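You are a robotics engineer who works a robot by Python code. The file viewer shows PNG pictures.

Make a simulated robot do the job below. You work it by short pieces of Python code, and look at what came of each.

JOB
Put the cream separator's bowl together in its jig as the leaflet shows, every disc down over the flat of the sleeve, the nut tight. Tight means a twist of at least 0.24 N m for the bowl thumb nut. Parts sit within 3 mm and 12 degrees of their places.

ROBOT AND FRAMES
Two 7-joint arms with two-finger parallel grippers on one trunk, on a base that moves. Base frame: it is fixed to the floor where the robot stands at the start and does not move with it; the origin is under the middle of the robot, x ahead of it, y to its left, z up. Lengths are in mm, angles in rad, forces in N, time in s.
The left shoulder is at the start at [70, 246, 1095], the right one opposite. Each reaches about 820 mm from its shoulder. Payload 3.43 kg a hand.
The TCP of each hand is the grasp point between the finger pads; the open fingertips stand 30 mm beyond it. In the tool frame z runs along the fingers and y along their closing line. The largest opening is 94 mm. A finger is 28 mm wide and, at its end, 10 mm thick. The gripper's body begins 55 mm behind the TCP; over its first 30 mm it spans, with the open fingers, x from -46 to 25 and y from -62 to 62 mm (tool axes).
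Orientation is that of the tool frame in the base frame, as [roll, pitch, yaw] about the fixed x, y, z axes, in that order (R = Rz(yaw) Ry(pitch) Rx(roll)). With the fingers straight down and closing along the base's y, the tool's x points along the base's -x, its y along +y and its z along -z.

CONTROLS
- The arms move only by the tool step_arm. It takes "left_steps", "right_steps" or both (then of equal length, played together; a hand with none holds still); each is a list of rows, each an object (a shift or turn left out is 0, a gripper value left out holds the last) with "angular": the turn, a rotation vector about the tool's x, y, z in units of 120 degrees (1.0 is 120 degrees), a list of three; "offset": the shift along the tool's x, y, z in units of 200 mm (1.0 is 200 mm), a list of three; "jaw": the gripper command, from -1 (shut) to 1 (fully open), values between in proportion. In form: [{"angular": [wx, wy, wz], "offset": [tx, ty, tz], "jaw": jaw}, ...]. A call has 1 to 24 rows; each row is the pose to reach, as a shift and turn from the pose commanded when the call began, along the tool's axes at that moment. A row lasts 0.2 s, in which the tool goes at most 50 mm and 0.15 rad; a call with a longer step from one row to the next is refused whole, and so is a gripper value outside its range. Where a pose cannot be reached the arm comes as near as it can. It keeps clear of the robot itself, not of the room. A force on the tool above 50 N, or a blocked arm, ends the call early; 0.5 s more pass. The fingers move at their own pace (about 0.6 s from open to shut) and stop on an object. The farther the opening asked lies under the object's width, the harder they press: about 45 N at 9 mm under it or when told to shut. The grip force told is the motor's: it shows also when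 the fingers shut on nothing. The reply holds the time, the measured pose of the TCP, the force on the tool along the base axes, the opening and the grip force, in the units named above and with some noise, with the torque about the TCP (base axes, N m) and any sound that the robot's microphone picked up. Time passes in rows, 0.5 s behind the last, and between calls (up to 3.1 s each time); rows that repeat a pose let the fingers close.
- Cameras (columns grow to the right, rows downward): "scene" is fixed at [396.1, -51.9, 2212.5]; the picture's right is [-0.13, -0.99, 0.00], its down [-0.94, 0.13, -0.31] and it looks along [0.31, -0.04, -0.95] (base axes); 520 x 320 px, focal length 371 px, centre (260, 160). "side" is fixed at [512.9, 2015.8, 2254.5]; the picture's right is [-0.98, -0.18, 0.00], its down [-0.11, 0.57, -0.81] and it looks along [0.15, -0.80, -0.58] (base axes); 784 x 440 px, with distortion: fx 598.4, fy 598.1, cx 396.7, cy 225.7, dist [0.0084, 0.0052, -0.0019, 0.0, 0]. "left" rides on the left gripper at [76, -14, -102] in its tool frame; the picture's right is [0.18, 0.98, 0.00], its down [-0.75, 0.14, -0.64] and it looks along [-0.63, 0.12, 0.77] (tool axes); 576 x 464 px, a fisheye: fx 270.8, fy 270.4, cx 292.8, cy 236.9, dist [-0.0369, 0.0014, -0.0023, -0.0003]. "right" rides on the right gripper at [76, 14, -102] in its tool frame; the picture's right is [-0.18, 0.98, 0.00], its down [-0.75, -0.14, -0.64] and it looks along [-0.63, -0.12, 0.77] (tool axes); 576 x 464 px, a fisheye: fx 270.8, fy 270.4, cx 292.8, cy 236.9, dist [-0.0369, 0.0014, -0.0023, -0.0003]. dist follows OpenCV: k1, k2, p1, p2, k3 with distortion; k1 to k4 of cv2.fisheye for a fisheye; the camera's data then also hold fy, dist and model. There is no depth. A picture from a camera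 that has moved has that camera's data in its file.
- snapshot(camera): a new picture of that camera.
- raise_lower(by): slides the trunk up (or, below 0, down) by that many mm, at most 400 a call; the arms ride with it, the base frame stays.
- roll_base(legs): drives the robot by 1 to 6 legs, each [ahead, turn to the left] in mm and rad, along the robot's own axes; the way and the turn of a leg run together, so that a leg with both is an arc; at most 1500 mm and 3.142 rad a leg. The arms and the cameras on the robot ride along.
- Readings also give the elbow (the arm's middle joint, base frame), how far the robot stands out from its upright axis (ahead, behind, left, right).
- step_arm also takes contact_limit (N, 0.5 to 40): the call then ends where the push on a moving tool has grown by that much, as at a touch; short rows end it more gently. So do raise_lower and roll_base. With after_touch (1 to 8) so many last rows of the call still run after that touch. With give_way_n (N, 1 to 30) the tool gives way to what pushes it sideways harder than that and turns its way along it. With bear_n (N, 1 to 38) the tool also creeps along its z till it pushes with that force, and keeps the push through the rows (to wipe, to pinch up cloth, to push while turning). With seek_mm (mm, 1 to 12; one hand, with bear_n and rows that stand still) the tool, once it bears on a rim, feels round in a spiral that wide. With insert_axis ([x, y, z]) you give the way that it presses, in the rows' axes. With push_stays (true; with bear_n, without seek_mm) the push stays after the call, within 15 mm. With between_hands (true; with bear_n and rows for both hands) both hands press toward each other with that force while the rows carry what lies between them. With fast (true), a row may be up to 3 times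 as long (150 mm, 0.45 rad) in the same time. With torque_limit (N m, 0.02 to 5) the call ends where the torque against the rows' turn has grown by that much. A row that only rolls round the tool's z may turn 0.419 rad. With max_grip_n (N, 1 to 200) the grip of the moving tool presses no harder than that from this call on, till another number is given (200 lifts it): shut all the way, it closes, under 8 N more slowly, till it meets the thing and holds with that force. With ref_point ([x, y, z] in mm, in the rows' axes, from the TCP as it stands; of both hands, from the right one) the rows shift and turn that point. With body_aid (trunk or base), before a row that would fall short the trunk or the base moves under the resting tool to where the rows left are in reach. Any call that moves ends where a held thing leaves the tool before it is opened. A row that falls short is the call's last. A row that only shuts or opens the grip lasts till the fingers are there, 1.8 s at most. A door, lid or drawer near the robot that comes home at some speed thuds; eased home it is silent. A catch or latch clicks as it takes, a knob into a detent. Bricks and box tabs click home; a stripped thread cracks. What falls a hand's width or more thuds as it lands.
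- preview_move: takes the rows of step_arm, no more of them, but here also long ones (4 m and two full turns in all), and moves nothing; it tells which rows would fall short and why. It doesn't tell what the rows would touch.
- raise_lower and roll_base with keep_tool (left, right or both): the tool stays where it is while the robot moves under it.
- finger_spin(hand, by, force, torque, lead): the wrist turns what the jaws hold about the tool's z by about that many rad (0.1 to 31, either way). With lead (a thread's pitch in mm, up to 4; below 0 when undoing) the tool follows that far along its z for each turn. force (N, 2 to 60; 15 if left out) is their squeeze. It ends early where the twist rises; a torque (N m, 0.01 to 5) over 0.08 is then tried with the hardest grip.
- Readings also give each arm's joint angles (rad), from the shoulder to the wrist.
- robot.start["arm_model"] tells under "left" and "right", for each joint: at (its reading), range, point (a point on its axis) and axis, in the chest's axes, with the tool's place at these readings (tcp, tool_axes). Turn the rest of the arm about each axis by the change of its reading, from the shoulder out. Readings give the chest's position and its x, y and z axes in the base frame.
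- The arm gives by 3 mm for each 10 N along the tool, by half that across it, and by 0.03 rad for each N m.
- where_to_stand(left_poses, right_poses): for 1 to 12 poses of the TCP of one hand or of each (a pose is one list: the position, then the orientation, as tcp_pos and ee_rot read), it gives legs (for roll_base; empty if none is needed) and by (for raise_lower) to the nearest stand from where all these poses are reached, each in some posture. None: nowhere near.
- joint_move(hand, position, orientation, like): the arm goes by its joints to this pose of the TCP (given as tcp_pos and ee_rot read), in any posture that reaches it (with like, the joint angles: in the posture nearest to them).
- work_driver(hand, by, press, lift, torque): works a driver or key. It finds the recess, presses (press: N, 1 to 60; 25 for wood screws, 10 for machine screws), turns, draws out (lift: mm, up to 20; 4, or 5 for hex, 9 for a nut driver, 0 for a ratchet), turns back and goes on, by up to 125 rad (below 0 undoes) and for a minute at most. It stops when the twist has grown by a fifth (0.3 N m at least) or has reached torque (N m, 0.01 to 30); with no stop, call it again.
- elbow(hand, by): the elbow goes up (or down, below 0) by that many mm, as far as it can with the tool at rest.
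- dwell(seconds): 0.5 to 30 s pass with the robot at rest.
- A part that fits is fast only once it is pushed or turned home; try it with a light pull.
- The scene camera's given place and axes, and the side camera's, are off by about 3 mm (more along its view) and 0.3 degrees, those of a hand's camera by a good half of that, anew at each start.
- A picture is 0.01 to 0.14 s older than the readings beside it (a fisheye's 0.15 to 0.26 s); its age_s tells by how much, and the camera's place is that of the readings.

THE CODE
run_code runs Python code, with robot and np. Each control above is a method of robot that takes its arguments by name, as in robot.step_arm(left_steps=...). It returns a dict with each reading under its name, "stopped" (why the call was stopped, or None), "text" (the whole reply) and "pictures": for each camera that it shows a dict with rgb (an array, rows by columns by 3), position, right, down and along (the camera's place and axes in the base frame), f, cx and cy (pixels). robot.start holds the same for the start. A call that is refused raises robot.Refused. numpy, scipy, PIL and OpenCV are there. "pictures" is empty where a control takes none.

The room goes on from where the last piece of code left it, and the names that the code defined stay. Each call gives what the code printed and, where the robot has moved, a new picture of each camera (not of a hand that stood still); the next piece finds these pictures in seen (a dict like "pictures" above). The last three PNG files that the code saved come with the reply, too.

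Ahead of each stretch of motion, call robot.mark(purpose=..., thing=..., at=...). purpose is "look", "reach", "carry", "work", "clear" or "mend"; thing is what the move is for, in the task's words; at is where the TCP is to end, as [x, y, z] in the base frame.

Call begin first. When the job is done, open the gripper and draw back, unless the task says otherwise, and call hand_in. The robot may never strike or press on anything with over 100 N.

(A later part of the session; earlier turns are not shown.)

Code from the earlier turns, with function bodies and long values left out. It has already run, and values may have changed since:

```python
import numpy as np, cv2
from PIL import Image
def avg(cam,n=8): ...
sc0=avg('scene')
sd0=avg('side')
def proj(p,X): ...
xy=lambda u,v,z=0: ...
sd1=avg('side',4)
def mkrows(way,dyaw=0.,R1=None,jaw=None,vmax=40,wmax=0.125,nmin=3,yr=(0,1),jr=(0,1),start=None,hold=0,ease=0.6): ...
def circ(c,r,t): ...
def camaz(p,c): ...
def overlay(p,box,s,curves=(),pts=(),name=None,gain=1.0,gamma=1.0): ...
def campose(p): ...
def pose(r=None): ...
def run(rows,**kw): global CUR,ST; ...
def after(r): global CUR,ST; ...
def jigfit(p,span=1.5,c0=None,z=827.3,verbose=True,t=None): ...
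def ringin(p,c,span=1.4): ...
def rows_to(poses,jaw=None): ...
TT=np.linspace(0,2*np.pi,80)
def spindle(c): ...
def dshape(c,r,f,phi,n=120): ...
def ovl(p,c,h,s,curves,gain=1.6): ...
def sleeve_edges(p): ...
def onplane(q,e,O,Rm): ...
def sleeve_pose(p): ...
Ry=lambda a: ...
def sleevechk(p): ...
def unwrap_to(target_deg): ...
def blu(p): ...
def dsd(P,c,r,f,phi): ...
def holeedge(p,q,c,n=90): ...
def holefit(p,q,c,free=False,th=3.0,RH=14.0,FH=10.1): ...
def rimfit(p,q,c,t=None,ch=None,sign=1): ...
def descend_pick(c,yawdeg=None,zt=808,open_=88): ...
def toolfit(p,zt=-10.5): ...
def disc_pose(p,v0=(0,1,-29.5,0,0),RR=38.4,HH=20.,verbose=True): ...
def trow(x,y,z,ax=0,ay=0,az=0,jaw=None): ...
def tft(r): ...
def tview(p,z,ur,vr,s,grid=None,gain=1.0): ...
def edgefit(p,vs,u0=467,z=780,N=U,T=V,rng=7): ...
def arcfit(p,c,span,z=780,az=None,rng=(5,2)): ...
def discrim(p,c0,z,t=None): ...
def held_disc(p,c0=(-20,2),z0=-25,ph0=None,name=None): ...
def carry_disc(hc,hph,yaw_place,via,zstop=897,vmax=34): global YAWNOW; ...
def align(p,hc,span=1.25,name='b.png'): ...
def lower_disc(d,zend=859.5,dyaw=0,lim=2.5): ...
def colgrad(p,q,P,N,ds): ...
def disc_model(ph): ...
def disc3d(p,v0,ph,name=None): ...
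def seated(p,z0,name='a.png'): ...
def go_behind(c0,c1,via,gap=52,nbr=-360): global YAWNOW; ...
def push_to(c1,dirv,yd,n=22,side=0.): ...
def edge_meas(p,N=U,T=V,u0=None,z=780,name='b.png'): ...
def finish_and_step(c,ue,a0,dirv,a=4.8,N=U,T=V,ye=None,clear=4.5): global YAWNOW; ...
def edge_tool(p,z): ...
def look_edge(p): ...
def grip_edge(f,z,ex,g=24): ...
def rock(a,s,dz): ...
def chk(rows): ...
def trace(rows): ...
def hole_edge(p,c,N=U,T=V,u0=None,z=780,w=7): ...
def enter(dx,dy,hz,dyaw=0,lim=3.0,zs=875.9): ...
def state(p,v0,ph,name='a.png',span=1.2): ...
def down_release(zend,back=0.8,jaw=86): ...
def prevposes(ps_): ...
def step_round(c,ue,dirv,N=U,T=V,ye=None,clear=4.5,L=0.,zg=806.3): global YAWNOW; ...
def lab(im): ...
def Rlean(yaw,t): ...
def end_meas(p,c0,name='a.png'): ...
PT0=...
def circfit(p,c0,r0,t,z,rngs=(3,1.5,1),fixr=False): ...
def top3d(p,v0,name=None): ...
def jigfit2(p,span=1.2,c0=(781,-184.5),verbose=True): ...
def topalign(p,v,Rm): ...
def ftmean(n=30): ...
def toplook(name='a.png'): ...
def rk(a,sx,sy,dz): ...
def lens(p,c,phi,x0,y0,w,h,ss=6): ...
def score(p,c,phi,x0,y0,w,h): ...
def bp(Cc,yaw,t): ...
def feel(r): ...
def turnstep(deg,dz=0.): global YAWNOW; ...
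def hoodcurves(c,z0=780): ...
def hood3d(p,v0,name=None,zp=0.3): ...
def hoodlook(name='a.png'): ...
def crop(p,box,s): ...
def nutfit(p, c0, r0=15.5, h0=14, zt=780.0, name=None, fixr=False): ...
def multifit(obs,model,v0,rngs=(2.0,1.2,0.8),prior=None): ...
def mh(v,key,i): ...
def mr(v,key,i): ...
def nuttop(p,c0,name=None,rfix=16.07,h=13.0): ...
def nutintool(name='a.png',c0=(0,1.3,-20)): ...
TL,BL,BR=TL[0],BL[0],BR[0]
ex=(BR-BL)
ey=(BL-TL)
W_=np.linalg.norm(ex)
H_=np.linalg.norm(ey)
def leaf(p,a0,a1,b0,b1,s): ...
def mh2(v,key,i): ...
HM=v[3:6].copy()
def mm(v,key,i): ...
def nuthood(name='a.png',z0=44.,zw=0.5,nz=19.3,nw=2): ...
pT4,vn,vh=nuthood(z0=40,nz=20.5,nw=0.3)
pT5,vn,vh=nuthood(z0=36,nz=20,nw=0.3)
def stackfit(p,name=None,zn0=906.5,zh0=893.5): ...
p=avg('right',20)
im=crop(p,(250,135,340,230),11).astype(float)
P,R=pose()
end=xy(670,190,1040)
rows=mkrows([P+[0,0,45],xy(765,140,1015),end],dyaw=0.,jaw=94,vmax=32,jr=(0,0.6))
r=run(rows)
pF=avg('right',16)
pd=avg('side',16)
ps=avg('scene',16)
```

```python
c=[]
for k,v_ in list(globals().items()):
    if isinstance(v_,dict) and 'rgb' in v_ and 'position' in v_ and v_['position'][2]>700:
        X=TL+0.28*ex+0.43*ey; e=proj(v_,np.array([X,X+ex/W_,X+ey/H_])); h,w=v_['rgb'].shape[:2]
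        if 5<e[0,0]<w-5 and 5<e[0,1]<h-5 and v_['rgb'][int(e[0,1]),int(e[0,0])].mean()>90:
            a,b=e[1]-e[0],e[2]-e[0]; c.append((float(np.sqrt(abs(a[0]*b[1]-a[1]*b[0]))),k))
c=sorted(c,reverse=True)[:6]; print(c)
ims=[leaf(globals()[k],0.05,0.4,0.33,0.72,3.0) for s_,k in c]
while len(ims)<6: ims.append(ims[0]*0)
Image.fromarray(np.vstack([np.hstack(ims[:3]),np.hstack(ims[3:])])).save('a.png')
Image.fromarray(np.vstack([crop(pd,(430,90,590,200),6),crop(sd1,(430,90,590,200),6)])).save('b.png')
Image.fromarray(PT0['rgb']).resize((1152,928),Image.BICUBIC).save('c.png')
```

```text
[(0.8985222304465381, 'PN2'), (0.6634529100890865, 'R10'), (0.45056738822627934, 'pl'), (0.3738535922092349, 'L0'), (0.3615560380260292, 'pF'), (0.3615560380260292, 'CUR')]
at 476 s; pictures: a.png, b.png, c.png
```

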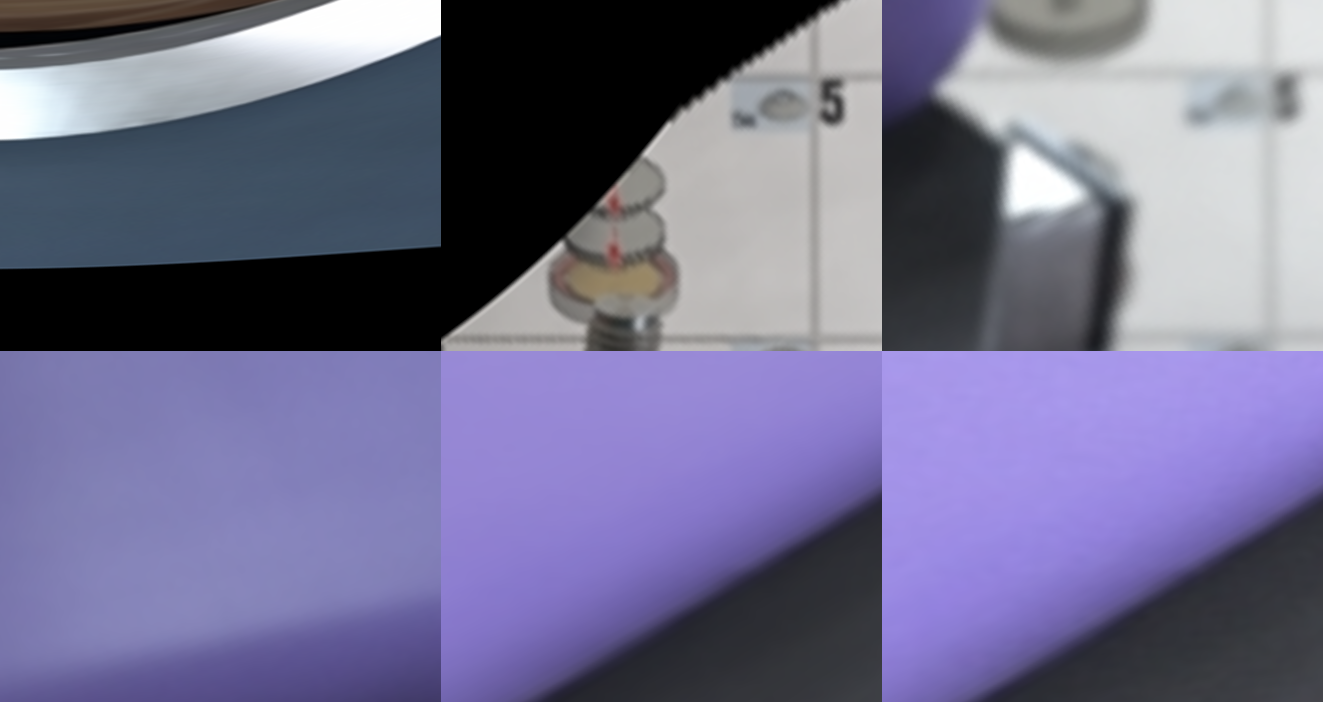

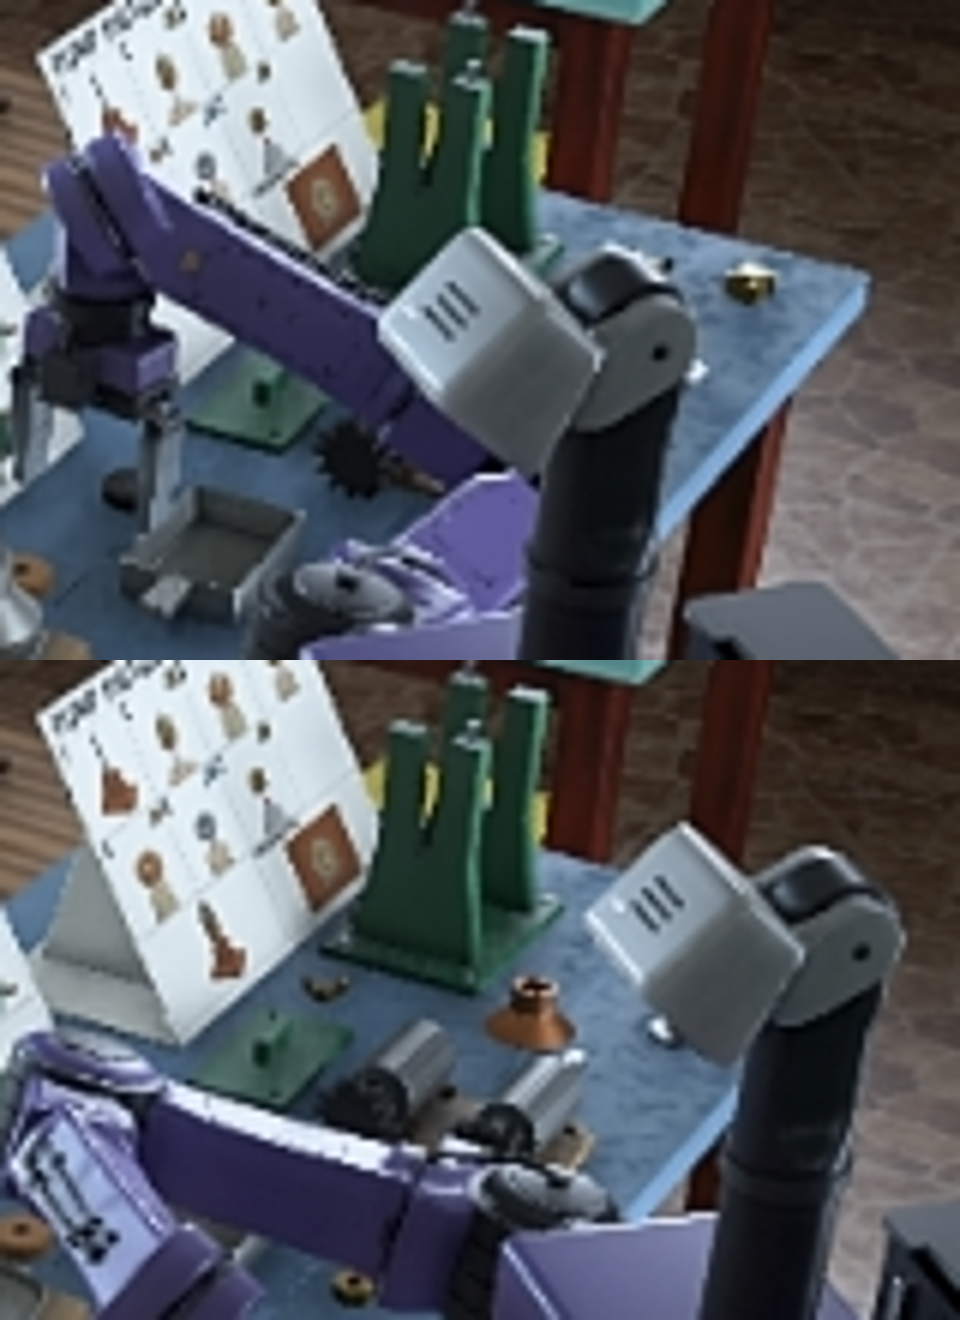

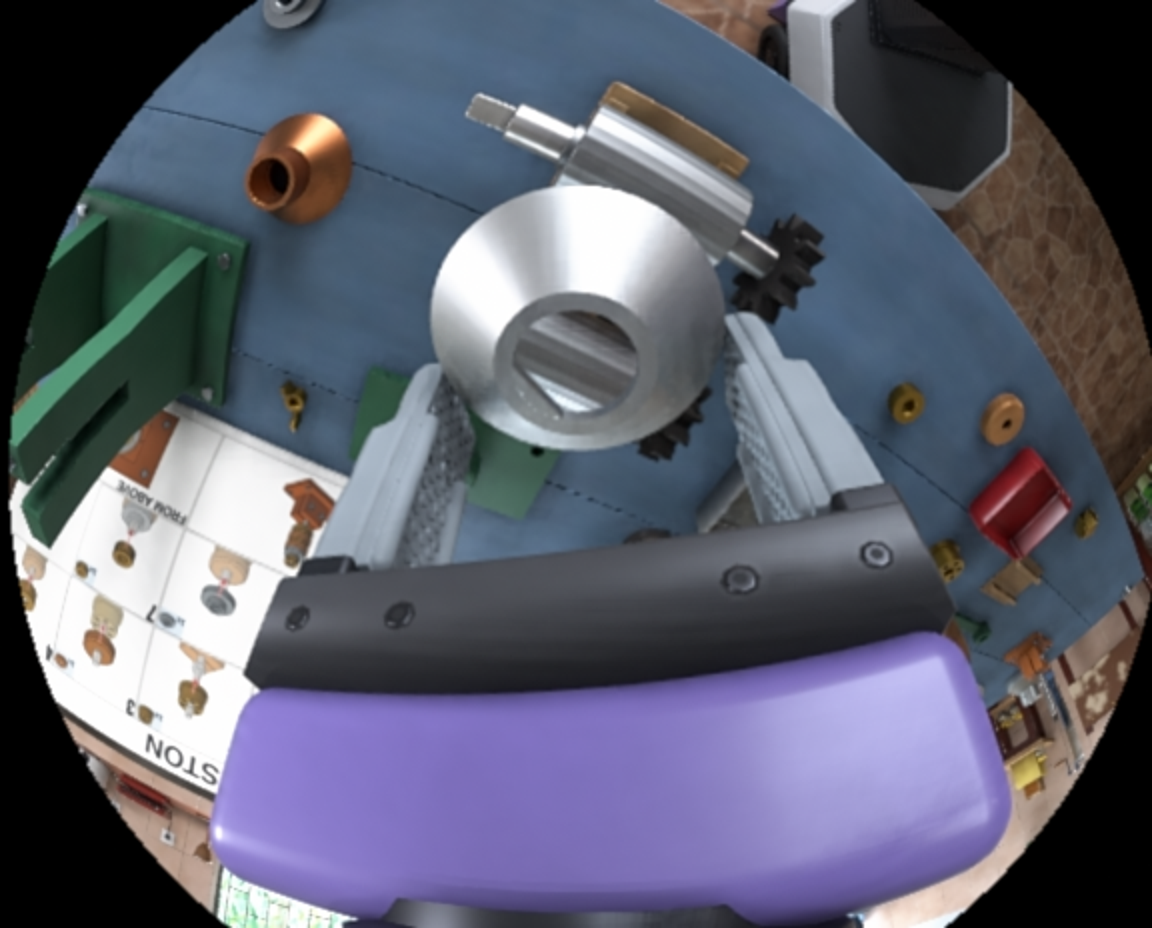

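Request:
hand_in()

```text
Handed in.
```

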